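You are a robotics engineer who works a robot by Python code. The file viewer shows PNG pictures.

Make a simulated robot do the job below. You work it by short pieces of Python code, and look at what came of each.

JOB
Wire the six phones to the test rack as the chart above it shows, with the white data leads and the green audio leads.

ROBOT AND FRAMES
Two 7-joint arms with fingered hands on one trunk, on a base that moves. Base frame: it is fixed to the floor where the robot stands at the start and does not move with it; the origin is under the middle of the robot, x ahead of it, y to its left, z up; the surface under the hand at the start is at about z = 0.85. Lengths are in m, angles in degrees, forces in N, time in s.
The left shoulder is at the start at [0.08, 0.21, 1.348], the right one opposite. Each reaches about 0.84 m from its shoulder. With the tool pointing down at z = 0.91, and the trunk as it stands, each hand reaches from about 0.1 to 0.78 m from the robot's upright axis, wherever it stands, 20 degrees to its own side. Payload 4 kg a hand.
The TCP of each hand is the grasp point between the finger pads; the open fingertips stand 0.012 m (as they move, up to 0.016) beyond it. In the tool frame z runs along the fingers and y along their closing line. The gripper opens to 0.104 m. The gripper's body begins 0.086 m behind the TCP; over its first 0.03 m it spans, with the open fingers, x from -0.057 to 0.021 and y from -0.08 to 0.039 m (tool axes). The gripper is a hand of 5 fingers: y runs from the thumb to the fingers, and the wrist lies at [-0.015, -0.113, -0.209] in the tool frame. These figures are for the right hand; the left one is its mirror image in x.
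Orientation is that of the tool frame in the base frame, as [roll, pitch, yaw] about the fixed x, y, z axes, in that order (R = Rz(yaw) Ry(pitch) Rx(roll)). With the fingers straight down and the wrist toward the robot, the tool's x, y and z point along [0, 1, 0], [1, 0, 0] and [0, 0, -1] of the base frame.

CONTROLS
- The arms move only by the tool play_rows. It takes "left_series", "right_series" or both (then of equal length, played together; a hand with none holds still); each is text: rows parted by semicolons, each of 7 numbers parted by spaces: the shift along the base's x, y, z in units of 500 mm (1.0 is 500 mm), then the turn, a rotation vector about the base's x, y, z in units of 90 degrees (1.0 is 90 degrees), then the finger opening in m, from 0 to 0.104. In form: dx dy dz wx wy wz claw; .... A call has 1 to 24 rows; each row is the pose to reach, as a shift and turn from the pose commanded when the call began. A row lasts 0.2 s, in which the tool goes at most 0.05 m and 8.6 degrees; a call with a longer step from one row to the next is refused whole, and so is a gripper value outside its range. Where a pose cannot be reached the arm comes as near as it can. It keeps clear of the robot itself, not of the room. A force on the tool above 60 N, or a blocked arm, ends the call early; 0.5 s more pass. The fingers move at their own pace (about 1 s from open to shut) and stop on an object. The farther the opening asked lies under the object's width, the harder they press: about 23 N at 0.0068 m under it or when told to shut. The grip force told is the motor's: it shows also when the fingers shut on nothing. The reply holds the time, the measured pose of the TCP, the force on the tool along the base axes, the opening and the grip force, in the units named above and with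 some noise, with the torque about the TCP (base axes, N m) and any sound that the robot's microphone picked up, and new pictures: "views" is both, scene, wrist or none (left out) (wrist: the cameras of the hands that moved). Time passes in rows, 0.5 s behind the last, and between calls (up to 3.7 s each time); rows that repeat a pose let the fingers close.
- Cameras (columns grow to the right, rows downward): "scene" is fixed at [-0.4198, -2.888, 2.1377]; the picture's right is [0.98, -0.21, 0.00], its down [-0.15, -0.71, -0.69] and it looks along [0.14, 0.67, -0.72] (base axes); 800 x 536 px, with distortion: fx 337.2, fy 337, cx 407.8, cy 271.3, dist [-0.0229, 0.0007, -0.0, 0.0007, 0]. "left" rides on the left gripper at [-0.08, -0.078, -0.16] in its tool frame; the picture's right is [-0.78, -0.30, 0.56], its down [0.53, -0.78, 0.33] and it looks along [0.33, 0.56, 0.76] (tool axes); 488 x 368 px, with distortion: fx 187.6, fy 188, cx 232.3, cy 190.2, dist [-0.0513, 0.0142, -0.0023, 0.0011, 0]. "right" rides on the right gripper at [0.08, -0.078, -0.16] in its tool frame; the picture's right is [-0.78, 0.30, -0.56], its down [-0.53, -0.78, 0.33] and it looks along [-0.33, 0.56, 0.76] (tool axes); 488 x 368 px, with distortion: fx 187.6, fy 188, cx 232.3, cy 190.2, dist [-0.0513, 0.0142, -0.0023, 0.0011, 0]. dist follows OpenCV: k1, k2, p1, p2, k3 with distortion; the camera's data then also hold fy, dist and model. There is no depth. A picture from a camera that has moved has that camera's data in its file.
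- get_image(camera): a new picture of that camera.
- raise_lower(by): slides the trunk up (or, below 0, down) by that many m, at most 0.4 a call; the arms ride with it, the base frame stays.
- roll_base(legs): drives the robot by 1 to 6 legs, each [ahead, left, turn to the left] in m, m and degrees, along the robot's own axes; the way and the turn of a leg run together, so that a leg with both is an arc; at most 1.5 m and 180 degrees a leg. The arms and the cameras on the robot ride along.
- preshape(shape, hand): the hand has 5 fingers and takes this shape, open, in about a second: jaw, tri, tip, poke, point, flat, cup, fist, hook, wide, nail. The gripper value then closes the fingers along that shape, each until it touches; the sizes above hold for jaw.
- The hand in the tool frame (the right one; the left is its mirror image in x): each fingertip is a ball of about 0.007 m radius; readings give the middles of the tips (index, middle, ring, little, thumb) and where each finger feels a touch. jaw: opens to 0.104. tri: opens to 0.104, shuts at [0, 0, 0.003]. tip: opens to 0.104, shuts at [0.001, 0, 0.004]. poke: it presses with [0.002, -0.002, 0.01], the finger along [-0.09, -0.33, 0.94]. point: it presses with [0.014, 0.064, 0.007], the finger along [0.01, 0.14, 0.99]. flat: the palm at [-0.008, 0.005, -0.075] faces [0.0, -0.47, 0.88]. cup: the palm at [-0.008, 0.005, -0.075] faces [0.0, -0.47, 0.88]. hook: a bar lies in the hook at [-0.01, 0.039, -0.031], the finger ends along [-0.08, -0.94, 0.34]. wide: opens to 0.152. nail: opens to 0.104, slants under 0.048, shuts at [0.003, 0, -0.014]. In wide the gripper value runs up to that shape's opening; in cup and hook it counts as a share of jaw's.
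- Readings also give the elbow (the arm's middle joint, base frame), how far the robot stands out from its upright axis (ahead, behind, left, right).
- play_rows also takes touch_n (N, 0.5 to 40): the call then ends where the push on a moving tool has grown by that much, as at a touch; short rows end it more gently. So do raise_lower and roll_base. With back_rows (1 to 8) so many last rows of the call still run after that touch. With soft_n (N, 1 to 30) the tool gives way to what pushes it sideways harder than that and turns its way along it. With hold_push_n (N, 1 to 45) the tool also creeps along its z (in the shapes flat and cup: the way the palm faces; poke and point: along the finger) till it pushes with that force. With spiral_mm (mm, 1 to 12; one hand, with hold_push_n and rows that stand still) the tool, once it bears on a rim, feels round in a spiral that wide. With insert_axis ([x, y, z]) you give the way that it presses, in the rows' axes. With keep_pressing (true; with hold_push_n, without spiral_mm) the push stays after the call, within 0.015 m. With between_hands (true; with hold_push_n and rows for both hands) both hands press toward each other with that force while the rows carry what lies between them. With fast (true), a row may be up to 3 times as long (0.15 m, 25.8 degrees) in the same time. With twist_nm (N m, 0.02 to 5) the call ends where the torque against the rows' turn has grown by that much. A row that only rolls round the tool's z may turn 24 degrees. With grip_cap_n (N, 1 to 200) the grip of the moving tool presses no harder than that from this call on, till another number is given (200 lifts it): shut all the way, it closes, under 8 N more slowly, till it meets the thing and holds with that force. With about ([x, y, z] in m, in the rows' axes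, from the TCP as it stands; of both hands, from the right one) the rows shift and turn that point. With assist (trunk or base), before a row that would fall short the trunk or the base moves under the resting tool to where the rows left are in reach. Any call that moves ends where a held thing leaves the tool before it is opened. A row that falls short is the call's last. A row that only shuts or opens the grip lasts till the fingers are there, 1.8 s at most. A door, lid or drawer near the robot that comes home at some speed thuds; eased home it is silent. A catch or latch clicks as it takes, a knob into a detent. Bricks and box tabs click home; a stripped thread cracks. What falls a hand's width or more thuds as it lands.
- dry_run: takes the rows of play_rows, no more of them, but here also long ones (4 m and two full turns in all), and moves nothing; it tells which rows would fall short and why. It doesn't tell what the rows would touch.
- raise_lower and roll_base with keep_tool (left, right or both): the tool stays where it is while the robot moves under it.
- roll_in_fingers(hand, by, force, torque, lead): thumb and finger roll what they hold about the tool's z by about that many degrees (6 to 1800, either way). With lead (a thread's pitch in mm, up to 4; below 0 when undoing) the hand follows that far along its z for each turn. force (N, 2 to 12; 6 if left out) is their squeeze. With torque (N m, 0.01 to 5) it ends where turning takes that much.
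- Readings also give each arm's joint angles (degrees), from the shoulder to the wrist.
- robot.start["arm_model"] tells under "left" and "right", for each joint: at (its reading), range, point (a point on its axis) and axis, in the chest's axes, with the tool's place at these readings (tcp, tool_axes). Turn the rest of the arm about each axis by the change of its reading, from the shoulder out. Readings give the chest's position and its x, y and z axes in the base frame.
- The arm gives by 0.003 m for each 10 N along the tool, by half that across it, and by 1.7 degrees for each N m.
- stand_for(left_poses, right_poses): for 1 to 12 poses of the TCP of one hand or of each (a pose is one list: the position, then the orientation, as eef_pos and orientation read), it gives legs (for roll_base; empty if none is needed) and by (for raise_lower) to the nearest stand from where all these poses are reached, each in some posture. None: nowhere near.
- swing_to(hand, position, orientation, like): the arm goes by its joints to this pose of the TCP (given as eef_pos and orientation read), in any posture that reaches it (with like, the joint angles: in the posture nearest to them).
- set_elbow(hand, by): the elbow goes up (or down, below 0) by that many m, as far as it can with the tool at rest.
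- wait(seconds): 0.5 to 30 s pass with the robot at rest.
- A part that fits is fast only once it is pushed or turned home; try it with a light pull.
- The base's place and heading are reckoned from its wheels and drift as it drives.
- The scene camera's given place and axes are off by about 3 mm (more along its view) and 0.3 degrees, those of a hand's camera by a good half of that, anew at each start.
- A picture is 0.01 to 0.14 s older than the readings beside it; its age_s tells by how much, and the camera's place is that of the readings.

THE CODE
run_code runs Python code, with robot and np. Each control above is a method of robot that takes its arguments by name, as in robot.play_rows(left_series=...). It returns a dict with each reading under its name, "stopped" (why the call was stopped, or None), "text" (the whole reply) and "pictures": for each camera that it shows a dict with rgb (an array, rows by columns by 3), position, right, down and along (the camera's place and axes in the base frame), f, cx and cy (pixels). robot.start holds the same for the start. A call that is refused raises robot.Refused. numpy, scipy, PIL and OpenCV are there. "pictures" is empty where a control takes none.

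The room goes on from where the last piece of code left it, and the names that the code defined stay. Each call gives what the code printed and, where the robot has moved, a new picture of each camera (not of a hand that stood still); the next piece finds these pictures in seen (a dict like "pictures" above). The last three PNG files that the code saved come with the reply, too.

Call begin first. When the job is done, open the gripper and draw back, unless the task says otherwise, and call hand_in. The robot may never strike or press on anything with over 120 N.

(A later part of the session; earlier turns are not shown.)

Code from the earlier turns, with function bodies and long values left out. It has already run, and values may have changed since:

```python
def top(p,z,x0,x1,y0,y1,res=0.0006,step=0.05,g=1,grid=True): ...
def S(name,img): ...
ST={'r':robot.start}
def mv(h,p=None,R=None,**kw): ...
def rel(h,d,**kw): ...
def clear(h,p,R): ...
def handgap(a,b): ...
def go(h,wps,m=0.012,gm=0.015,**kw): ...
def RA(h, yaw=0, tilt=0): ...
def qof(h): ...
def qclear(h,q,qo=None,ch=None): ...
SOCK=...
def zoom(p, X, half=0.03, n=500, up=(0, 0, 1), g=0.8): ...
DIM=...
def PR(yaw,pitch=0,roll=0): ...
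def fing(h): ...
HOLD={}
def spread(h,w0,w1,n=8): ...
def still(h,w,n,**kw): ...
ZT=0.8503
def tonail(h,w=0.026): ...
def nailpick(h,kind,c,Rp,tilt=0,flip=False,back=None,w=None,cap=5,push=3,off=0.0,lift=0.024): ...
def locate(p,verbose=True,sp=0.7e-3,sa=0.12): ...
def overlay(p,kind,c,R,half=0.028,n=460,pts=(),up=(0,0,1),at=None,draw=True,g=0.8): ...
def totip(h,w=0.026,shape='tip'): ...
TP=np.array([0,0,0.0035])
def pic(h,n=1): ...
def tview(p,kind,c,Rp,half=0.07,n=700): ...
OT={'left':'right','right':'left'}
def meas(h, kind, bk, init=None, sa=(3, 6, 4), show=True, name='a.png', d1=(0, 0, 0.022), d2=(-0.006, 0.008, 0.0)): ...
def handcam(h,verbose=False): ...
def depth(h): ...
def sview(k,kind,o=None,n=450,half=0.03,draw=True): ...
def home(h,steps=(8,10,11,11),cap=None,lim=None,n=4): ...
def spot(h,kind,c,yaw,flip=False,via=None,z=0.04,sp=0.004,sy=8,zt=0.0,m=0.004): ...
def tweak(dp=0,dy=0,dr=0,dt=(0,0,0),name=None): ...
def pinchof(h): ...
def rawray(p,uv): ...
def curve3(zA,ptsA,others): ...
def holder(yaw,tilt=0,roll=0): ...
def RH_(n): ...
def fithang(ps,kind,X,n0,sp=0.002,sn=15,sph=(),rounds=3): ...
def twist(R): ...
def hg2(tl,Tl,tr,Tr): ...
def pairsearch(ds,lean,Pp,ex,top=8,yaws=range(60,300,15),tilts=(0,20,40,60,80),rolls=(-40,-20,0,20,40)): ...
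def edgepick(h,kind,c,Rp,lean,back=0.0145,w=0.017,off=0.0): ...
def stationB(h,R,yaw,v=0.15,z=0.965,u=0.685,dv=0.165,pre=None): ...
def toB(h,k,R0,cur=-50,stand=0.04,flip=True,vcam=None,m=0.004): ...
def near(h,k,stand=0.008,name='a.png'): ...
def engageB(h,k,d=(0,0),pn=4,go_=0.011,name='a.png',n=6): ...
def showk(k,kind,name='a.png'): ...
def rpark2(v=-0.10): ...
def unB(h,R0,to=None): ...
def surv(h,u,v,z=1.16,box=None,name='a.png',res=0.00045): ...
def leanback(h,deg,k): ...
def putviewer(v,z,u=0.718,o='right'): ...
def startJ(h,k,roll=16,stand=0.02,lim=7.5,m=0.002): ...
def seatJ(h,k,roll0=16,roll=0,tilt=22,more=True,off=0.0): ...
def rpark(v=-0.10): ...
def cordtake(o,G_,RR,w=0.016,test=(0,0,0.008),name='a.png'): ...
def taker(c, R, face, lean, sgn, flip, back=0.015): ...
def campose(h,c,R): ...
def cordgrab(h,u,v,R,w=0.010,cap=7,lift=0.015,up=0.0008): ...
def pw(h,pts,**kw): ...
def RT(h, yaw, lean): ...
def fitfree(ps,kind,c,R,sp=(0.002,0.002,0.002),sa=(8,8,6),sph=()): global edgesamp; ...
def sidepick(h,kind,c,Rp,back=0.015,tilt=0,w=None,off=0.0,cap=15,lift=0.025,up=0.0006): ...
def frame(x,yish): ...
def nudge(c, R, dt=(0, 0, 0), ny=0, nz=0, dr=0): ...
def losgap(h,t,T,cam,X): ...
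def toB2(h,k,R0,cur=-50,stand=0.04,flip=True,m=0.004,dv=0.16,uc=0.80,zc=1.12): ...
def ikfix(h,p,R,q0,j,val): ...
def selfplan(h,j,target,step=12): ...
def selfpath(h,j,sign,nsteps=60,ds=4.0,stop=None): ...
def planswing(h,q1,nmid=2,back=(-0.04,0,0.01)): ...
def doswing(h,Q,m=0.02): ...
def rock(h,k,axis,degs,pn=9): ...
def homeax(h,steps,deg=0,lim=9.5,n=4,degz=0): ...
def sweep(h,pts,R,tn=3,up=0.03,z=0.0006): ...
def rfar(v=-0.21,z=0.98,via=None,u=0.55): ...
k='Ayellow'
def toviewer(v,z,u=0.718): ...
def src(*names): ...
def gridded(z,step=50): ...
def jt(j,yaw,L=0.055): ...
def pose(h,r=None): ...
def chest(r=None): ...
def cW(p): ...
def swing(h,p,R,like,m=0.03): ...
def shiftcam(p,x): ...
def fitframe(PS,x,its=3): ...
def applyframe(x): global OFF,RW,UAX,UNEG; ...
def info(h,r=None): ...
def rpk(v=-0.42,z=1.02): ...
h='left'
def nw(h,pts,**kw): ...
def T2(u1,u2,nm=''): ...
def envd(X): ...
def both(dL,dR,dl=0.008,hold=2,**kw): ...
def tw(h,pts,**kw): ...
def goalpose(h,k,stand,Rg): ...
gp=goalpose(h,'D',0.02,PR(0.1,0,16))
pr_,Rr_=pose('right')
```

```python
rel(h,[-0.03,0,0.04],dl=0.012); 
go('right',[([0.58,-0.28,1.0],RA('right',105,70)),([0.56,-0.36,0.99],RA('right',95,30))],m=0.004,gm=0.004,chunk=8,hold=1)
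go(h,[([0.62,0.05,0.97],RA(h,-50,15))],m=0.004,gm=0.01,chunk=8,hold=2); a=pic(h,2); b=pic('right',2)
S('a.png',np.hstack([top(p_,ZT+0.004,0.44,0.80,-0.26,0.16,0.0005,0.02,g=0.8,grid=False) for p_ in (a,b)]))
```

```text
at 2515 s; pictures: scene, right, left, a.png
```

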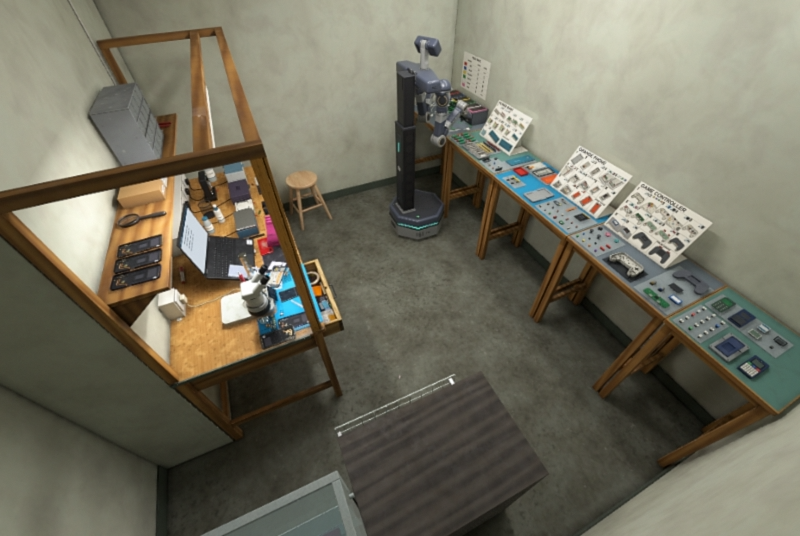

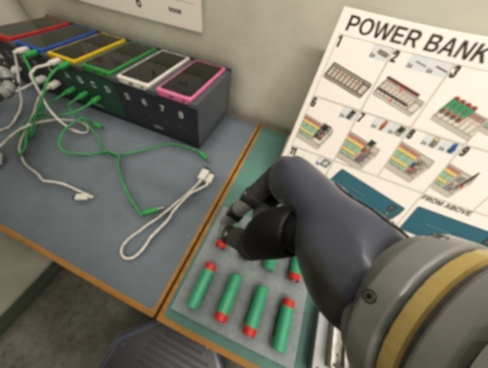

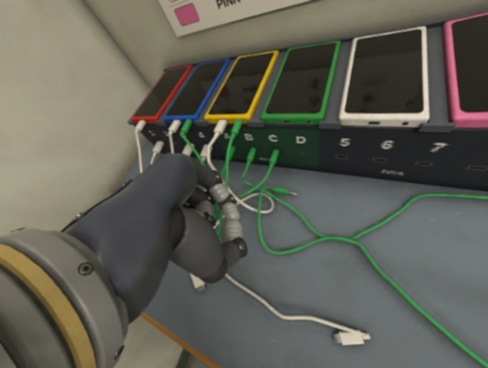

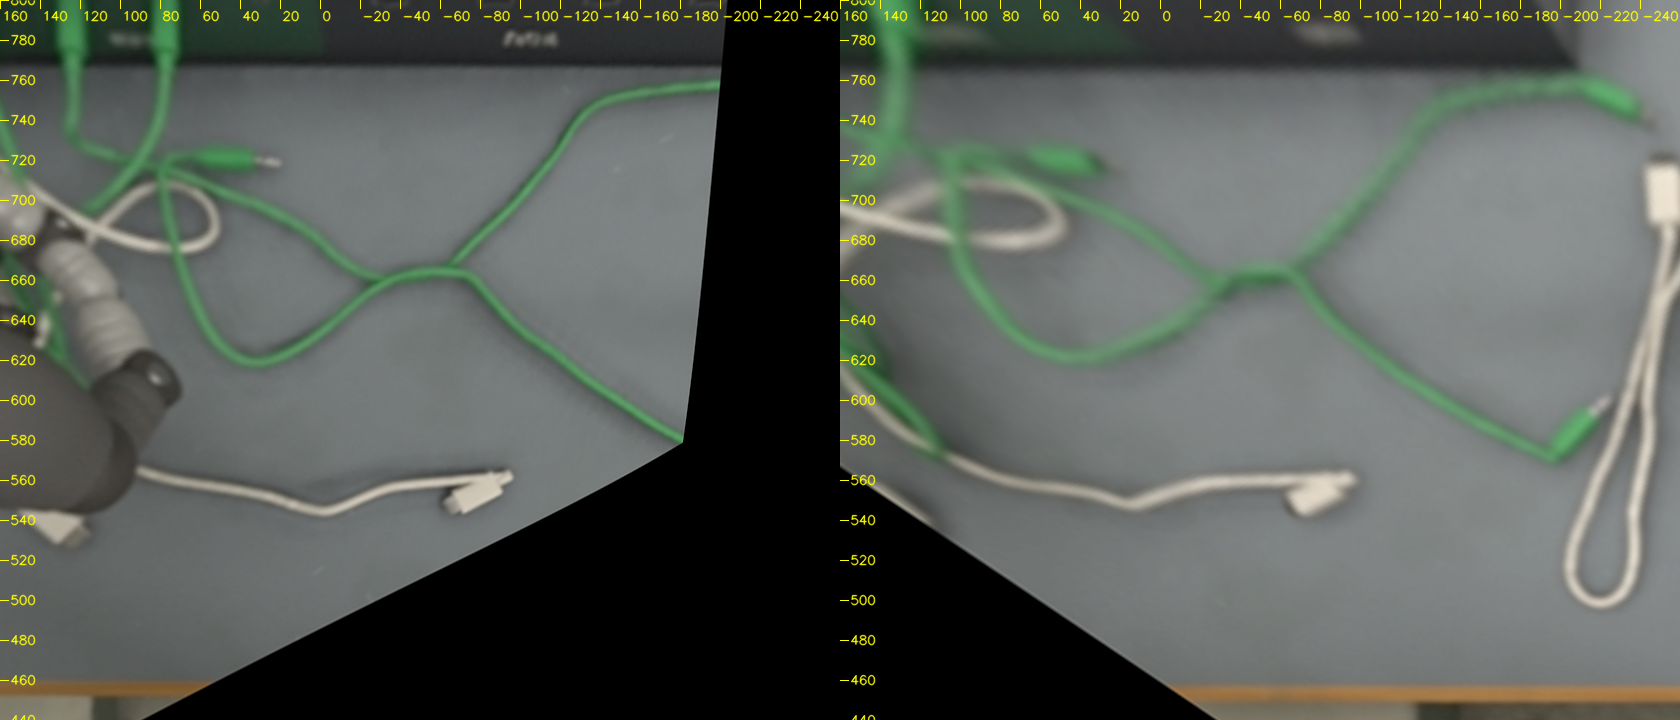

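```python
totip(h,0.014)
go(h,[([0.62,0.12,0.97],RA(h,-60,15))],m=0.004,gm=0.01,chunk=8,hold=2); a=locate(pic(h,2))
go('right',[([0.62,-0.17,0.96],RA('right',115,45))],m=0.004,gm=0.01,chunk=8,hold=2); b=locate(pic('right',2))
X0=np.array([0.67,0.05,0.865])
z1=zoom(a,X0,0.075,750,up=(1,0,0)); z2=zoom(b,X0,0.075,750,up=(1,0,0))
S('a.png',np.hstack([gridded(z1),gridded(z2)])); print(a['position'],b['position'])
```

```text
locate left 7 40 shift [-0.3   0.52  0.22] rot [ 0.03 -0.01  0.05] med 0.19
locate right 4 0 shift [0.33 0.23 0.01] rot [-0.13  0.09  0.07] med 0.61
[0.5698 0.0529 1.1423] [ 0.5763 -0.2515  1.13  ]
at 2523 s; pictures: scene, right, left, a.png
```

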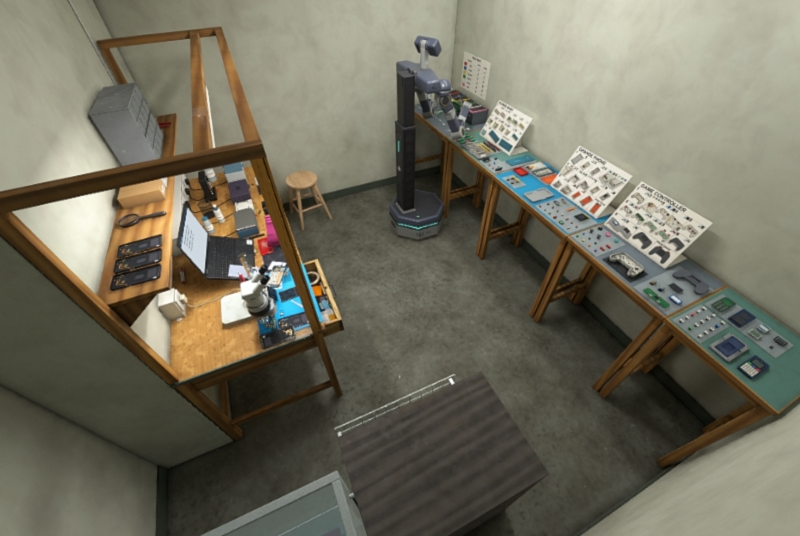

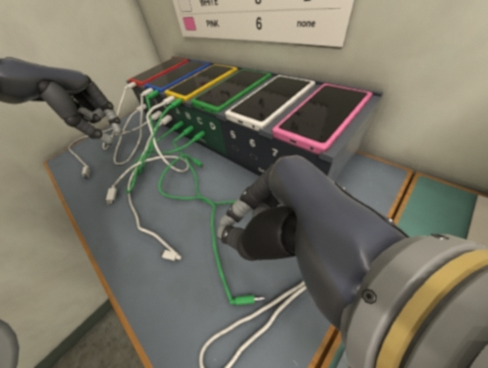

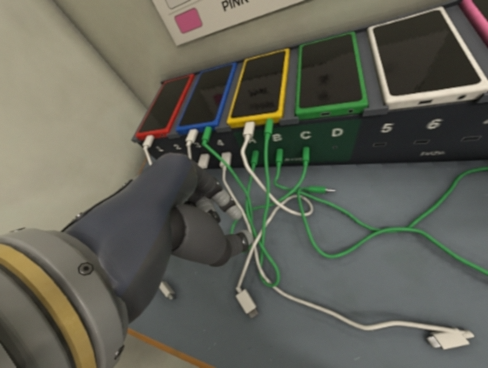

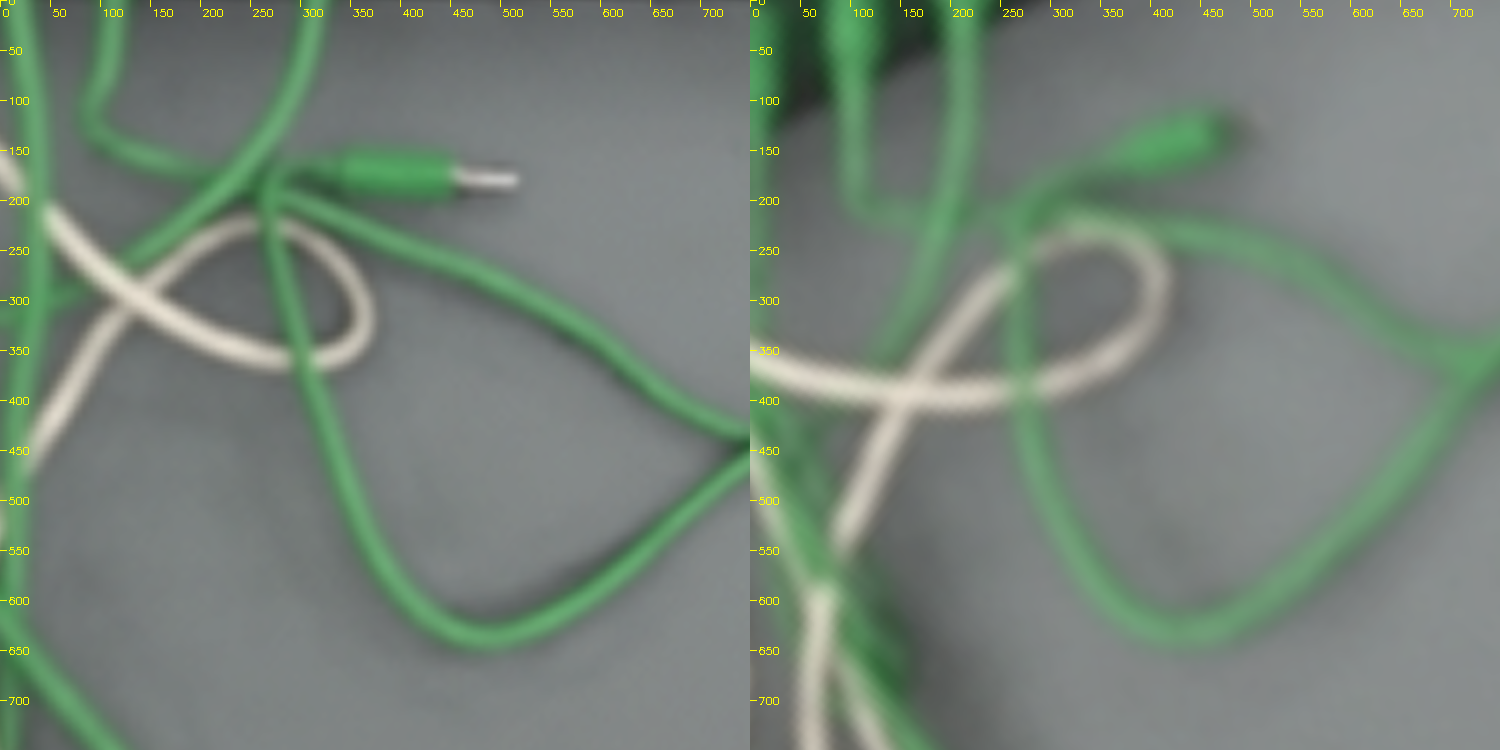

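```python
C_=curve3(z1,[(272,230),(283,290),(303,355),(322,420),(343,480),(368,540),(410,605)],[(z2,[(275,215),(268,270),(268,330),(275,400),(287,470),(310,535),(355,595),(400,625)])])
print(np.c_[(C_[:,:2]*1000).round(1),((C_[:,2]-ZT)*1000).round(1),C_[:,3].round(1)])
T2((303,360),(274,390),'cross'); T2((366,315),(410,280),'white loop'); T2((490,638),(440,632),'bottom')
```

```text
[[696.6  70.6  25.7   0.2]
 [682.7  68.   27.9   0.3]
 [668.6  63.8  29.7   0.5]
 [655.4  60.1  30.2   0.4]
 [644.   56.1  29.5   0.3]
 [633.4  51.4  26.7   0.5]
 [622.5  43.6  20.7   0.3]]
cross [667.3  63.8 879.8] h 29.5 [0.3, 0.3]
white loop [690.2  51.8 853. ] h 2.7 [2.2, 2.2]
bottom [616.9  28.6 867.7] h 17.4 [0.1, 0.1]
at 2523 s; pictures: none, as the robot has not moved
```

```python
def airpinch(h,G_,RR,w=0.014,deep=0.002,name='a.png',app=0.03):
    G_=np.asarray(G_,float)+RR[:,2]*deep; tR=G_-RR@TP
    go(h,[(tR-RR[:,2]*app,RR)],m=0.003,gm=0.006,dl=0.015,chunk=8,hold=1,w=w)
    mv(h,tR,RR,dl=0.004,hold=2,touch_n=2,ok=True); a,t1,T1=handcam(h); e=G_-(t1+T1@TP); print('err',(-e*1000).round(1))
    if np.abs(e).max()>0.0008: rel(h,e,dl=0.002,hold=2)
    a0=pic(h,2); P0=pinchof(h)
    still(h,0.0,4,grip_cap_n=5); fing(h); still(h,0.0,2,grip_cap_n=7)
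    rel(h,-RR[:,2]*0.008,dl=0.003,hold=2); f=np.array(ST['r'][h+'_fingertips']); d=np.linalg.norm(f[0]-f[4]); print('tips apart',round(d*1000,1))
    a=pic(h,2); b=pic(OT[h],2)
    S(name,np.hstack([zoom(x,P0,0.05,500)['rgb'] for x in (a0,a,b)])); return d
airpinch(h,[0.648,0.0575,ZT+0.0298],RA(h,18,5))
```

```text
err [1.1 0.  2. ]
  w 0.0 g 5.0 idx [-0.9  6.2  4.8] th [ 0.6 -7.5  4. ] touch None
tips apart 10.8
at 2533 s; pictures: scene, left, a.png
```

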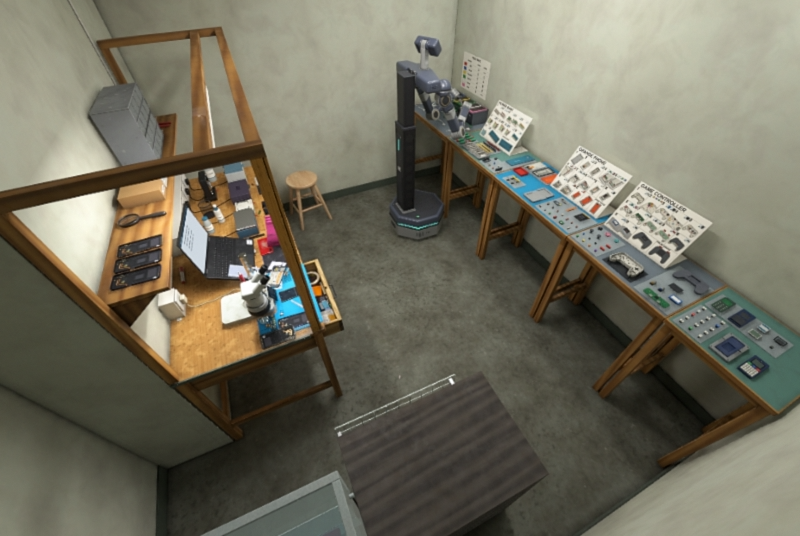

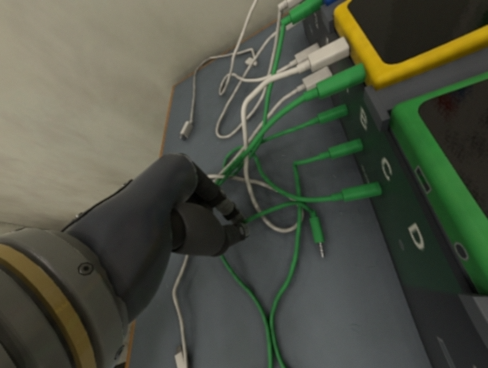

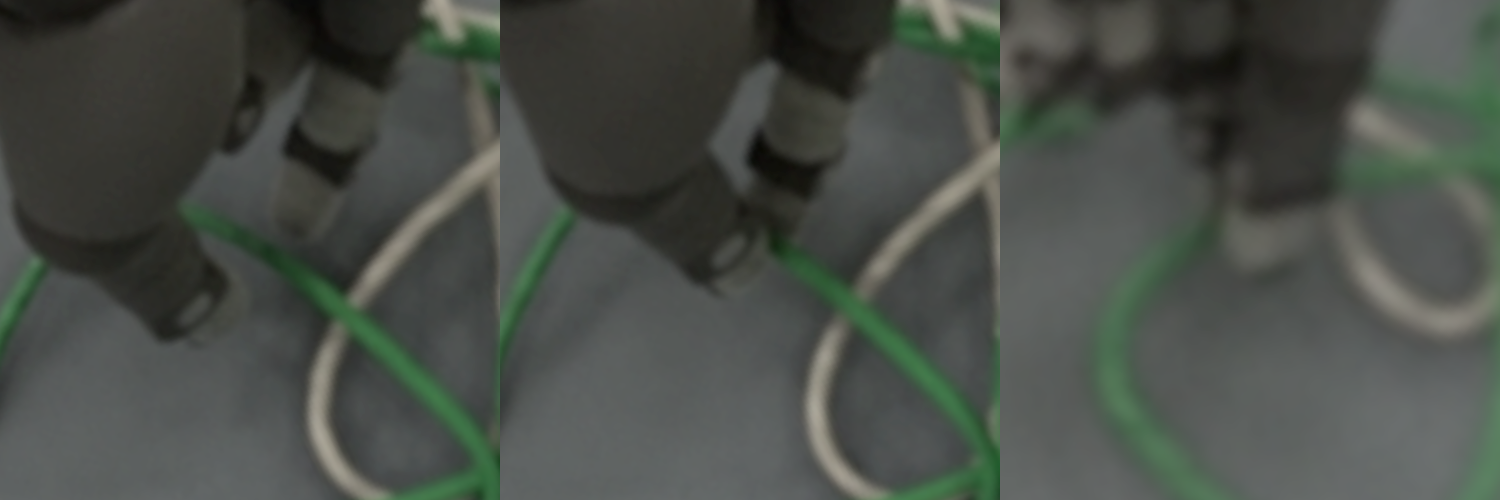

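```python
go('right',[([0.58,-0.27,0.97],RA('right',105,40))],m=0.004,gm=0.005,chunk=8)
tw(h,[([0.635,0.035,0.915],RA(h,15,10)),([0.59,0.01,0.925],RA(h,15,10)),([0.545,0.005,0.91],RA(h,15,8))],dl=0.008,da=3,hold=3,m=0.004,gm=0.008); fing(h); info(h)
a=pic(h,2); b=pic('right',2)
S('a.png',np.hstack([top(p_,ZT+0.004,0.44,0.78,-0.24,0.16,0.0005,0.02,g=0.8,grid=False) for p_ in (a,b)]))
```

```text
w 0.0 g 7.1 idx [-1.3  4.4  4.4] th [-1.5 -6.4  3.7] touch None
left p [0.5437 0.0054 0.9131] x [-0.96 -0.26 -0.14] z [ 0.13  0.03 -0.99] F [ 0.9 -0.7  0.2] w 0.0 g 7.1 
   q [-30.3, 7.6, 33.2, 110.4, -45.5, -110.8, 86.3] elb [ 0.272 -0.137  0.968] stop None
at 2539 s; pictures: scene, right, left, a.png
```

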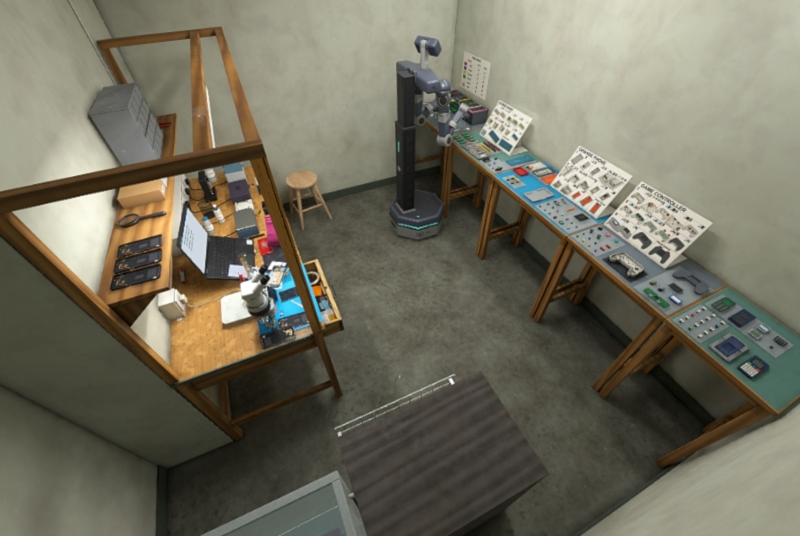

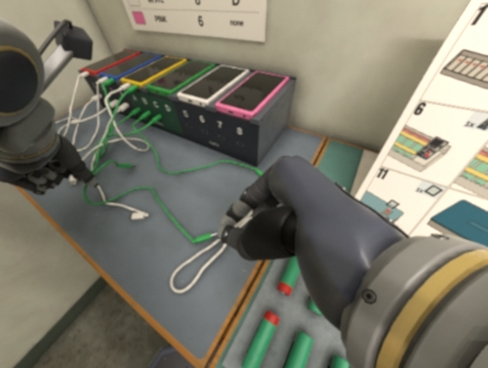

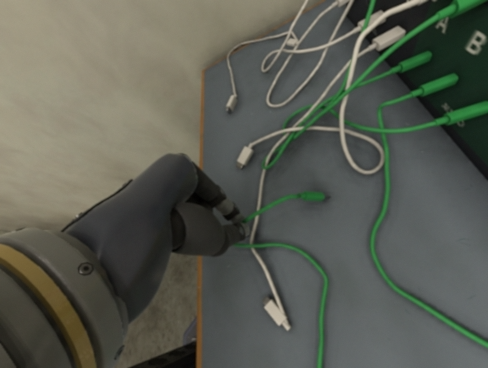

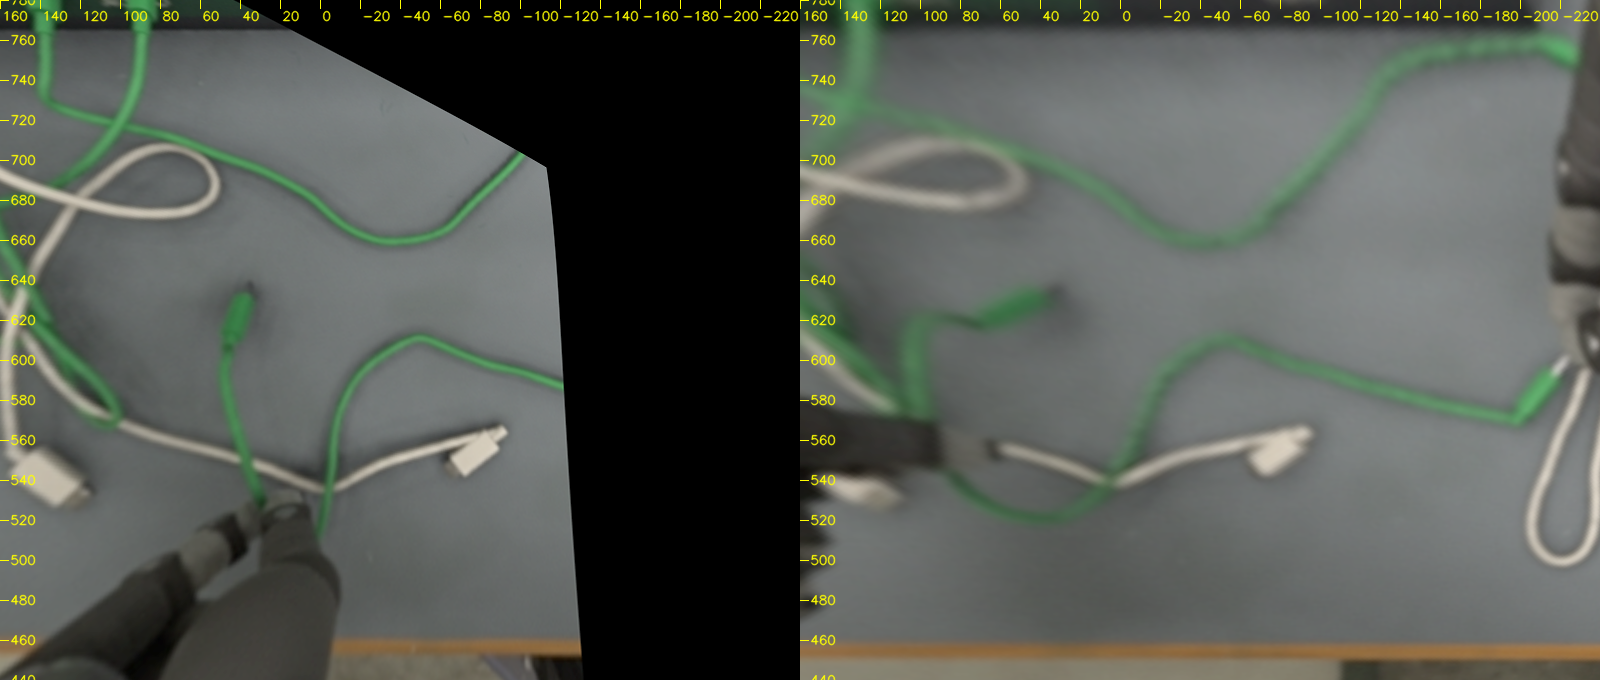

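```python
tw(h,[([0.535,0.01,0.89],RA(h,15,5)),([0.53,0.012,0.872],RA(h,15,3))],dl=0.005,da=3,hold=3,m=0.003,gm=0.008); fing(h)
a0=pic(h,2); spread(h,0.003,0.016,5); rel(h,[0,0,0.05],dl=0.012); rel(h,[0.02,0.03,0.0],hold=3)
a=pic(h,2); b=pic('right',2)
S('a.png',np.hstack([top(p_,ZT+0.004,0.46,0.74,-0.12,0.16,0.0005,0.02,g=0.8,grid=False) for p_ in (a0,a,b)]))
```

```text
w 0.0 g 6.9 idx [-1.3  4.4  4.4] th [-1.5 -6.4  3.7] touch None
at 2546 s; pictures: scene, left, a.png
```

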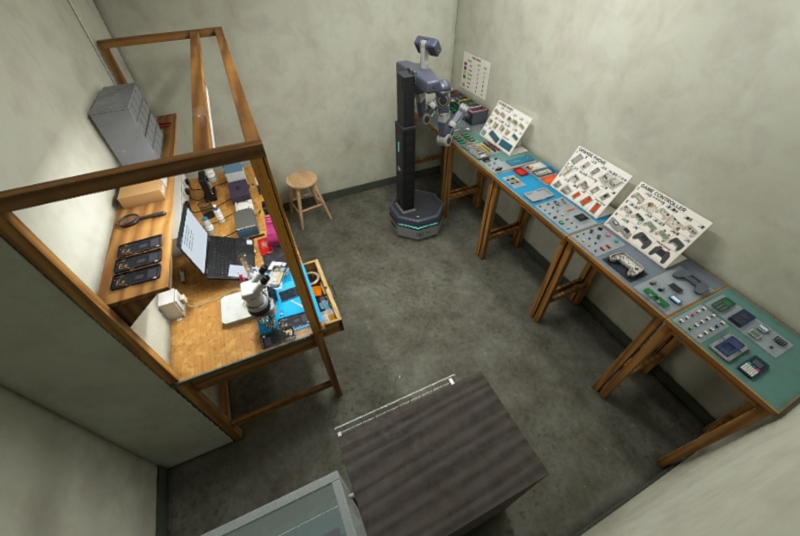

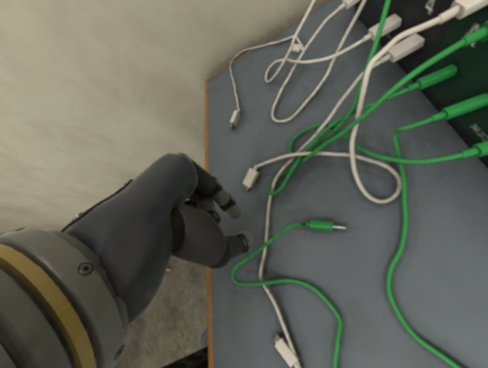

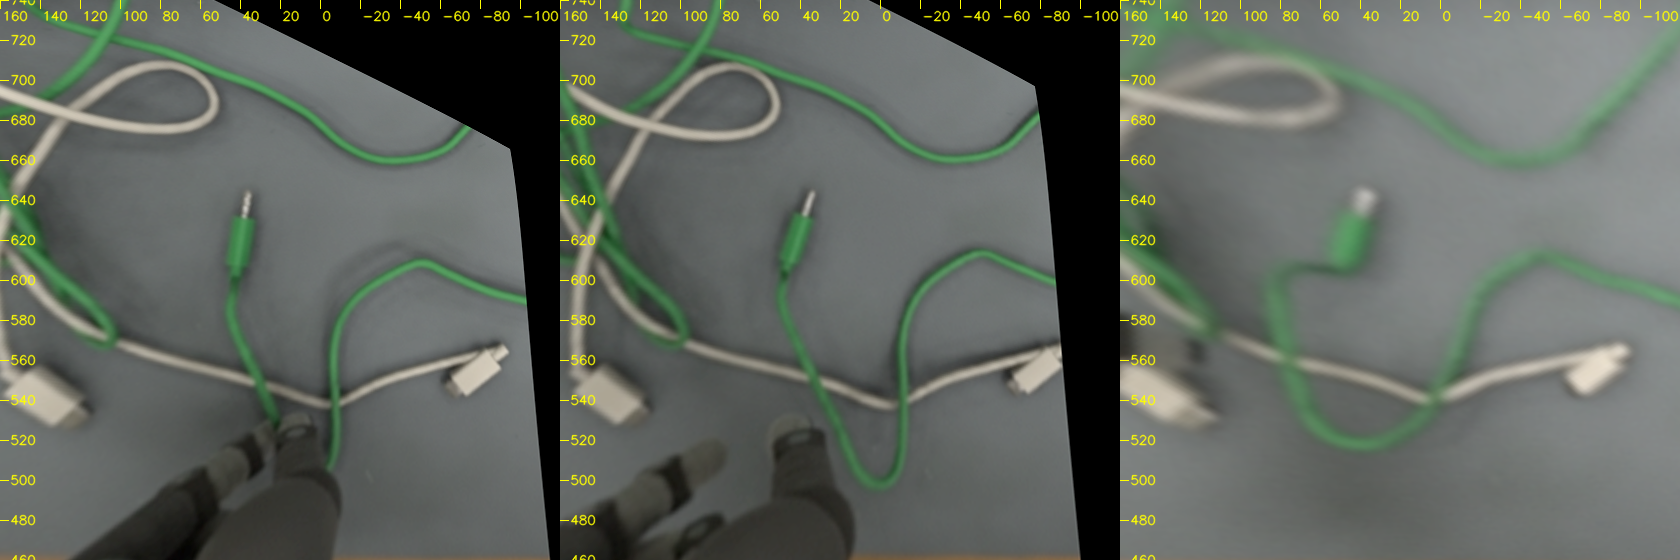

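```python
tonail(h,0.020)
p,c,Rp=spot(h,'J',np.array([0.631,0.039,ZT+0.0046]),-18,z=0.05); info(h)
S('b.png',np.hstack([tview(p,'J',c,Rp),overlay(p,'J',c,Rp,0.03,700)]))
```

```text
J front [631.   37.7 854.9] ypr [-18.6  -0.    0. ] n [52] rms [0.16] sd [0.3 0.3 0.6 1.4 1.4 1. ] 
left p [0.5952 0.0494 0.8947] x [-0.95  0.31 -0.  ] z [ 0.  0. -1.] F [ 0.4  0.1 -0.1] w 0.02 g 0.1 
   q [-17.9, 10.1, 34.0, 104.7, -35.3, -89.1, 48.5] elb [ 0.287 -0.137  0.968] stop None
at 2553 s; pictures: scene, left, b.png
```

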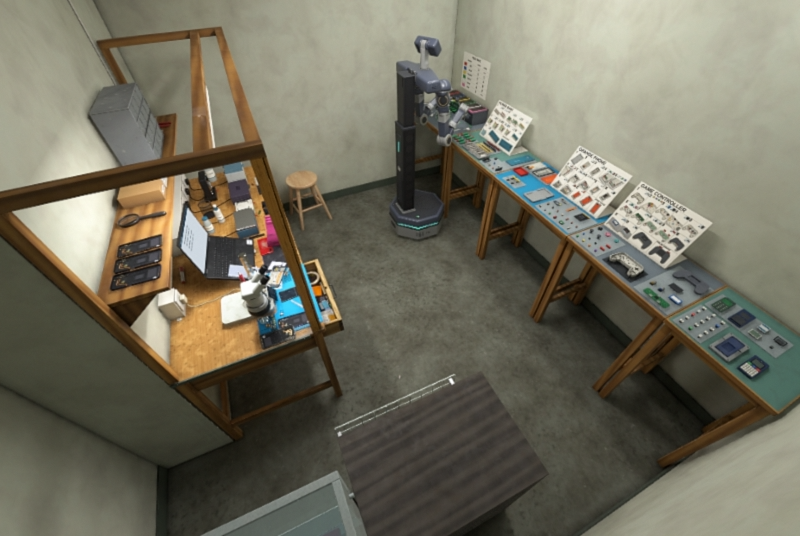

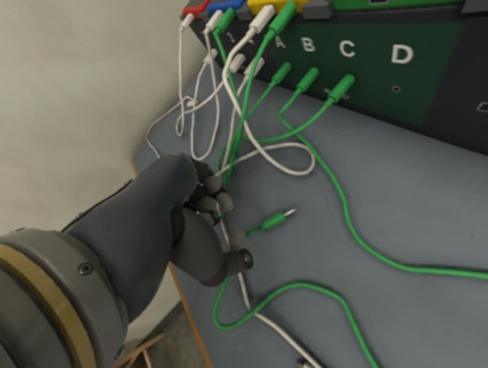

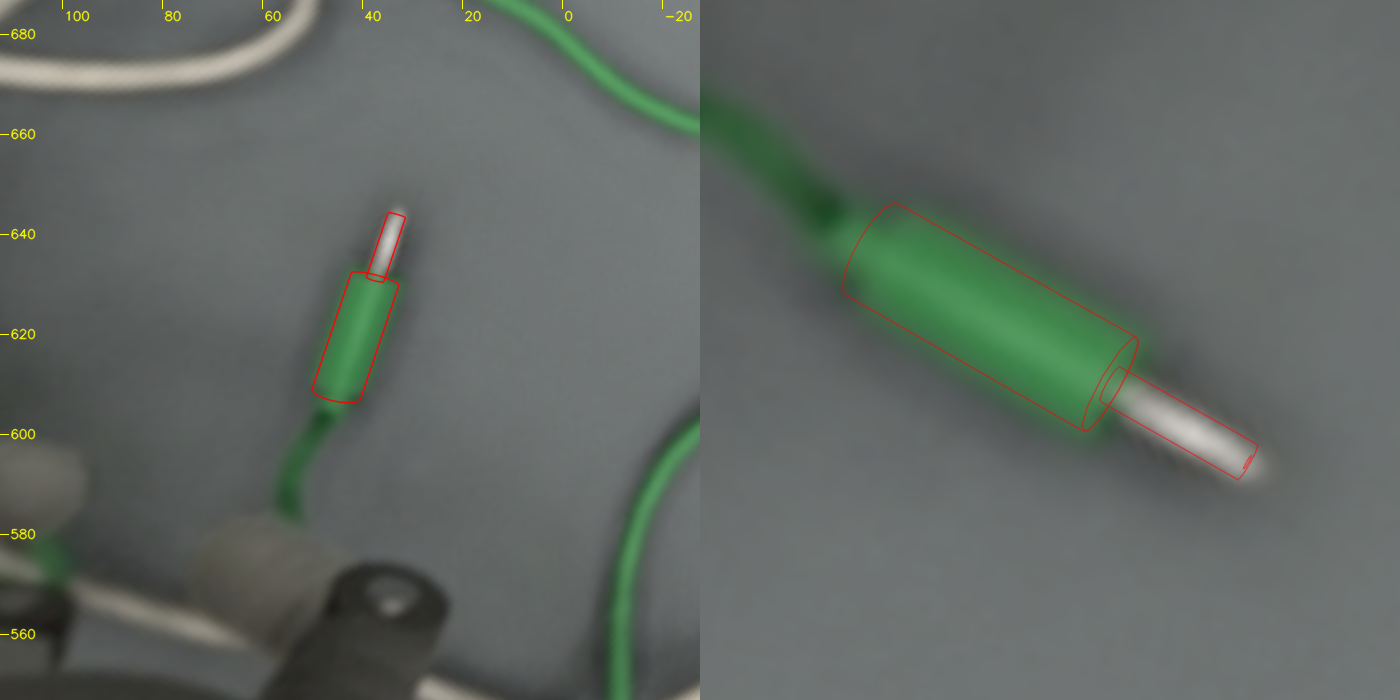

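```python
nailpick(h,'J',c,Rp,back=0.0165); still(h,0,2,grip_cap_n=8); fing(h)
nw(h,[([0.65,0.03,0.93],RA(h,-8,3)),([0.695,0.01,0.965],RA(h,0,5))],dl=0.012,da=4,hold=2,m=0.004); fing(h); info(h)
toviewer(0.01-0.185,0.965); info('right')
meas(h,'J',0.018,sa=(1,8,8))
```

```text
STOPPED stopped in row 12 (left hand): the force on the tool changed by as much as was asked; the commanded pose now lies on the row's line, as far along as the tool got
touch at [ 0.   0.5 -0.7]
None [ 0.   0.4 -0.5] [0.45, 0.74, 2.48]
  w 0.0195 g 0.0 idx [ -2.7  17.8 -14.3] th [ -2.3 -17.9 -15.2] touch [[-0.0062, 0.0125, -0.0069], None, None, None, None]
None [-0.4  0.4 -0.8] [-0.05, 1.01, 2.99]
  w 0.0059 g 5.0 idx [ -2.9   7.7 -14.4] th [ -2.7 -11.  -14.9] touch [[-0.005, 0.0059, -0.0111], None, None, None, [-0.0028, -0.0064, -0.0138]]
  w 0.0049 g 4.8 idx [ -2.9   7.7 -14.4] th [ -2.7 -11.  -14.9] touch [[-0.0032, 0.0032, -0.0133], None, None, None, [-0.0027, -0.0061, -0.0128]]
  w 0.0043 g 8.0 idx [ -2.9   7.7 -14.4] th [ -2.7 -11.  -14.9] touch [[-0.0018, 0.0025, -0.012], None, None, None, [-0.0034, -0.006, -0.0141]]
  w 0.0043 g 8.1 idx [ -2.9   7.7 -14.4] th [ -2.7 -11.  -14.9] touch [[-0.0026, 0.0032, -0.0121], None, None, None, [-0.0029, -0.0056, -0.0138]]
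left p [0.6935 0.0099 0.9521] x [-1.   -0.   -0.08] z [ 0.08  0.   -1.  ] F [-0.8 -0.3 -0.1] w 0.0043 g 8.1 
   q [-17.6, 35.7, 29.0, 84.7, -53.3, -98.8, 66.7] elb [ 0.407 -0.175  1.012] stop None
arms [0.009 0.025]
right p [ 0.6166 -0.0114  0.9817] x [0.99 0.14 0.05] z [-0.14  0.83  0.54] F [-0.6  0.2  0.4] w 0.0 g 4.6 
   q [-26.4, 43.1, -34.3, 33.5, 121.6, -53.2, 68.5] elb [ 0.432 -0.459  1.035] stop None
locate left 0 72 shift [0.02 0.2  0.01] rot [0.03 0.   0.03] med 0.19
locate right 3 0 shift [-0.31  0.07  0.21] rot [0.09 0.   0.04] med 0.17
J tip [727.2   9.7 964.2] hpr [1.1 3.1 2.1] sd [0.09 0.13 0.08 0.82 0.42 0.47] noise [5.0, 3.1] {}
  rel. to pinch (mm) [16.9 -0.8 -3.8] in hand [ 1.1 -1.6  2.2] cam-read [ 0.8  0.2 -0. ]
at 2575 s; pictures: scene, right, left, a.png
```

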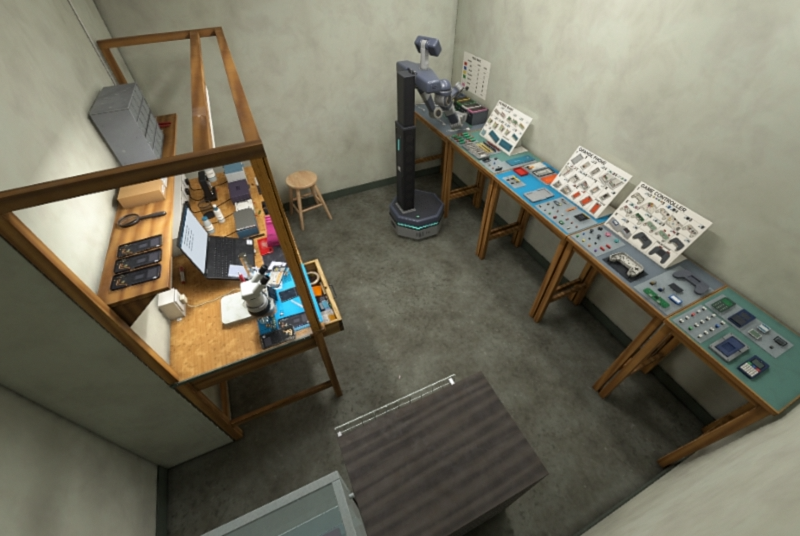

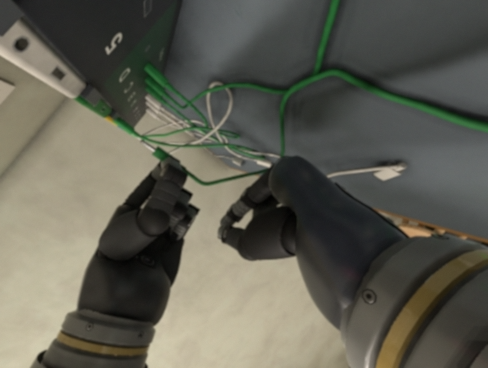

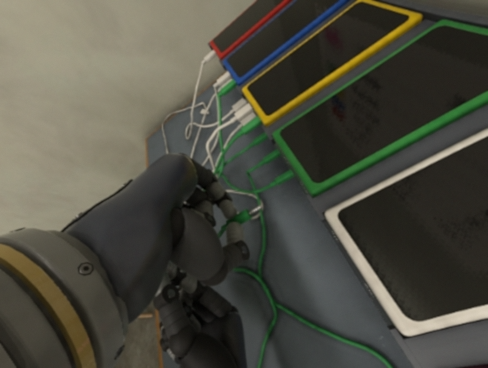

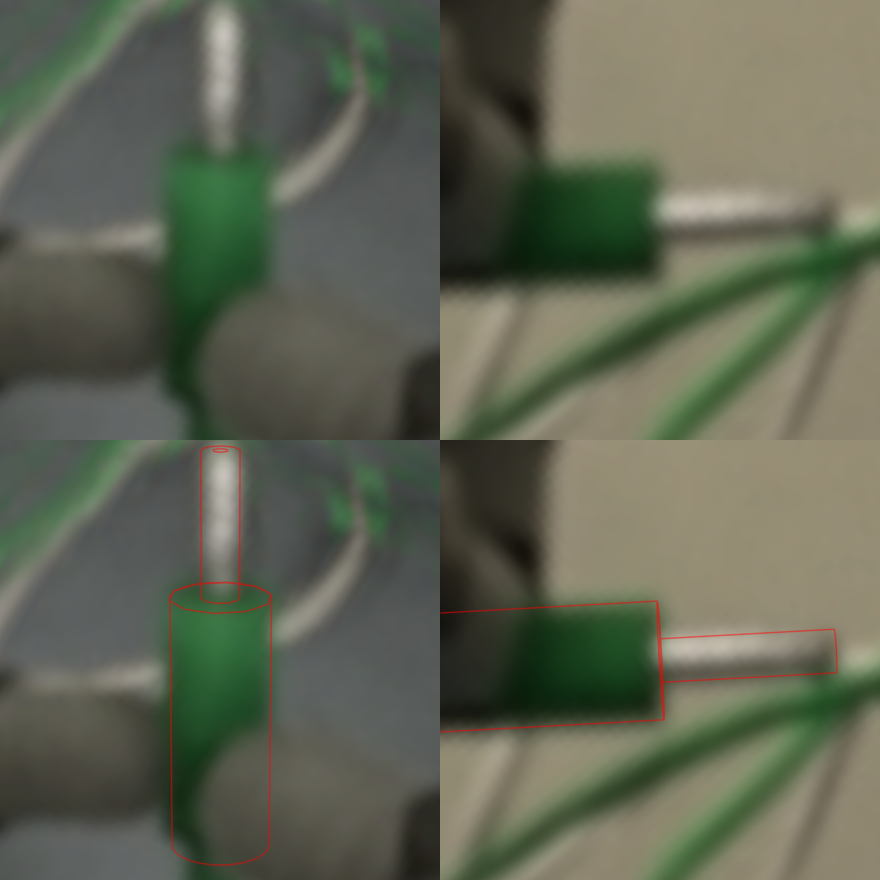

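```python
tweak(dp=-1.5,dy=-0.8,dt=(0,-0.15,-0.15))
gp=goalpose(h,'D',0.02,PR(0.1,0,16)); pr_,Rr_=pose('right')
for d in ([-0.005,-0.045,-0.012],[-0.005,-0.08,-0.012],[-0.005,-0.12,-0.012]): print(d,handgap(gp,(pr_+d,Rr_)),clear('right',pr_+d,Rr_))
go('right',[(pr_+[-0.005,-0.10,-0.012],None)],m=0.004,gm=0.005,hold=1); print(qclear('right',qof('right')))
D=startJ(h,'D',roll=16); info(h)
```

```text
[-0.005, -0.045, -0.012] 0.028 (np.float64(0.018), np.int64(12), 'rack')
[-0.005, -0.08, -0.012] 0.033 (np.float64(0.014), np.int64(11), 'table')
[-0.005, -0.12, -0.012] 0.045 (np.float64(0.014), np.int64(11), 'table')
(np.float64(0.01461953981826452), np.float64(0.059002343281140034))
tip error [ 0.7 -0.1 -1.8] hpr [ 0.2  0.4 -0.2] hand [-0.8  3.4 13.7] own shift [(np.float64(0.5), np.float64(-0.6), 0.98), (np.float64(0.5), np.float64(-0.6), 0.99)]
tip error [1.5 0.3 0.5] hpr [ 0.1  0.4 -0.2] hand [-0.9  3.4 13.7] own shift [(np.float64(0.6), np.float64(-0.6), 0.98), (np.float64(0.5), np.float64(-0.6), 0.99)]
  w 0.0046 g 8.1 idx [ -6.4   6.8 -13.9] th [ -4.1 -10.8 -15.6] touch [[-0.0041, 0.0024, -0.0129], None, None, None, [-0.0034, -0.0062, -0.0139]]
before [-4.2 -0.6  1.2]
STOPPED stopped in row 7 (left hand): the force on the tool changed by as much as was asked; the commanded pose now lies on the row's line, as far along as the tool got
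touch [-1.3 -0.3  0.9] {}
push [ 2.7 -0.3  0.7] [-1.3 -0.2 -0.1] {}
  w 0.0044 g 8.2 idx [ -5.5   7.6 -13.7] th [ -4.6 -10.8 -15. ] touch [[-0.0051, 0.0012, -0.013], None, None, None, [-0.0035, -0.0061, -0.0138]]
Traceback (most recent call last):
  File "code386", line 5, in <module>
    D=startJ(h,'D',roll=16); info(h)
  File "code181", line 7, in startJ
    S('a.png',np.hstack([MS['own'],sview(k,'J',n=400)])); raise Abort('not engaged')
                                                          ^^^^^^^^^^^^^^^^^^^^^^^^^^
Abort: not engaged
at 2584 s; pictures: scene, right, left, a.png
```

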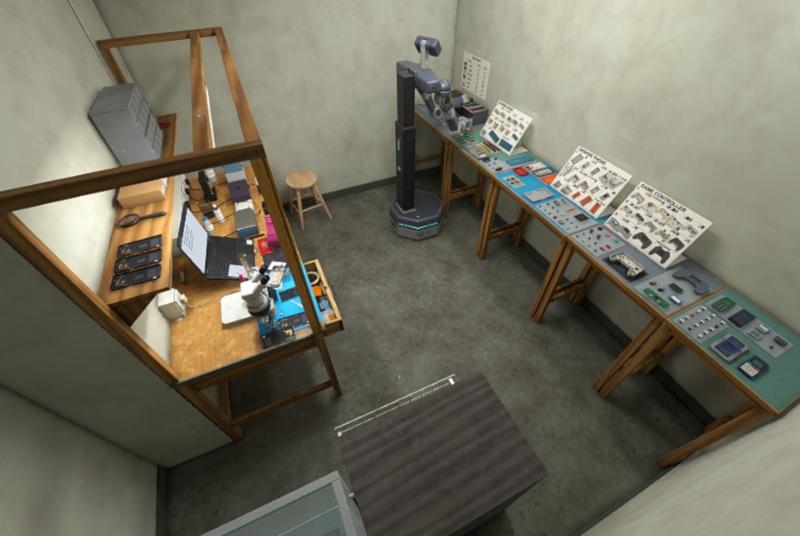

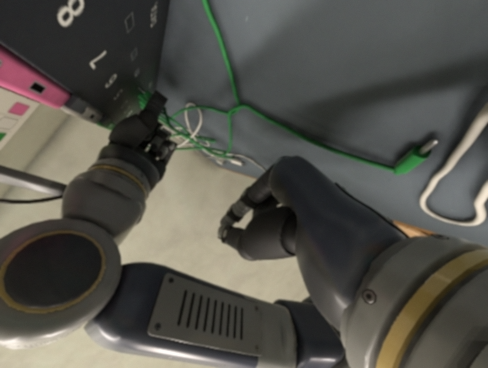

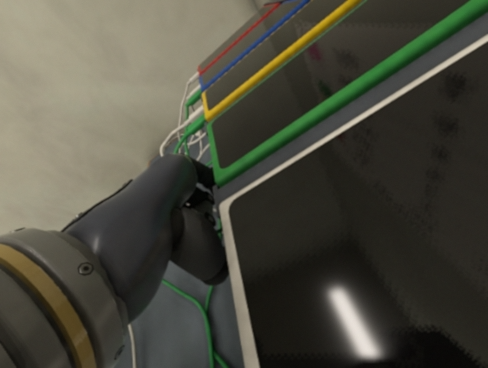

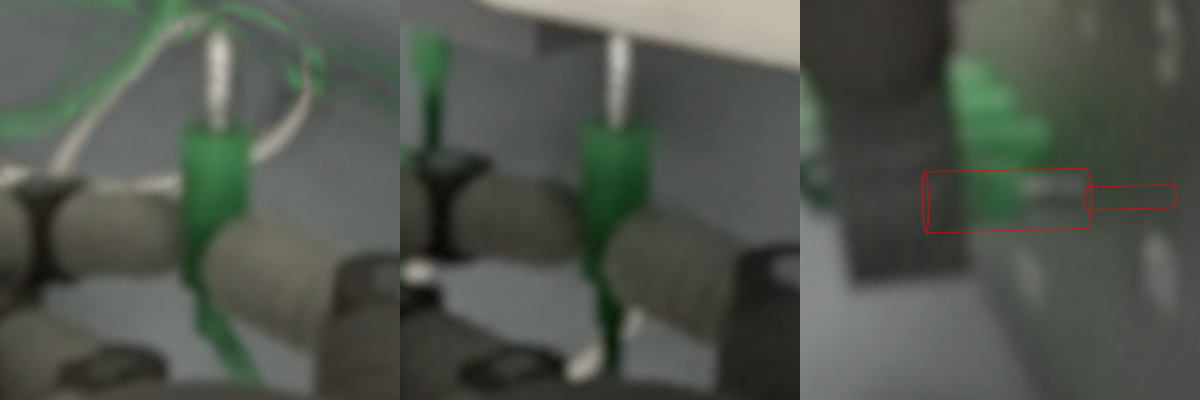

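```python
home(h,steps=(4,4.5,5.5),lim=6.3,n=3); D=depth(h); print('depth',D.round(1),clear(h,*pose(h))); S('a.png',sview('D','J',n=500))
```

```text
4 None [ 3.2 -0.1  0.5] [-3.1 -0.5 -0.1] {}
4.5 None [ 5.1 -0.4  0.8] [-2.6  0.4  0.3] {}
5.5 None [6.2 0.4 0.9] [-2.3 -0.2 -0. ] {}
  w 0.0044 g 8.4 idx [ -5.5   7.6 -13.7] th [ -3.5 -10.4 -15.1] touch [[-0.0035, 0.002, -0.0129], None, None, None, [-0.0035, -0.0065, -0.0146]]
depth [6.1 0.4 0.9] (np.float64(0.005), np.int64(8), 'rack')
at 2586 s; pictures: scene, left, a.png
```

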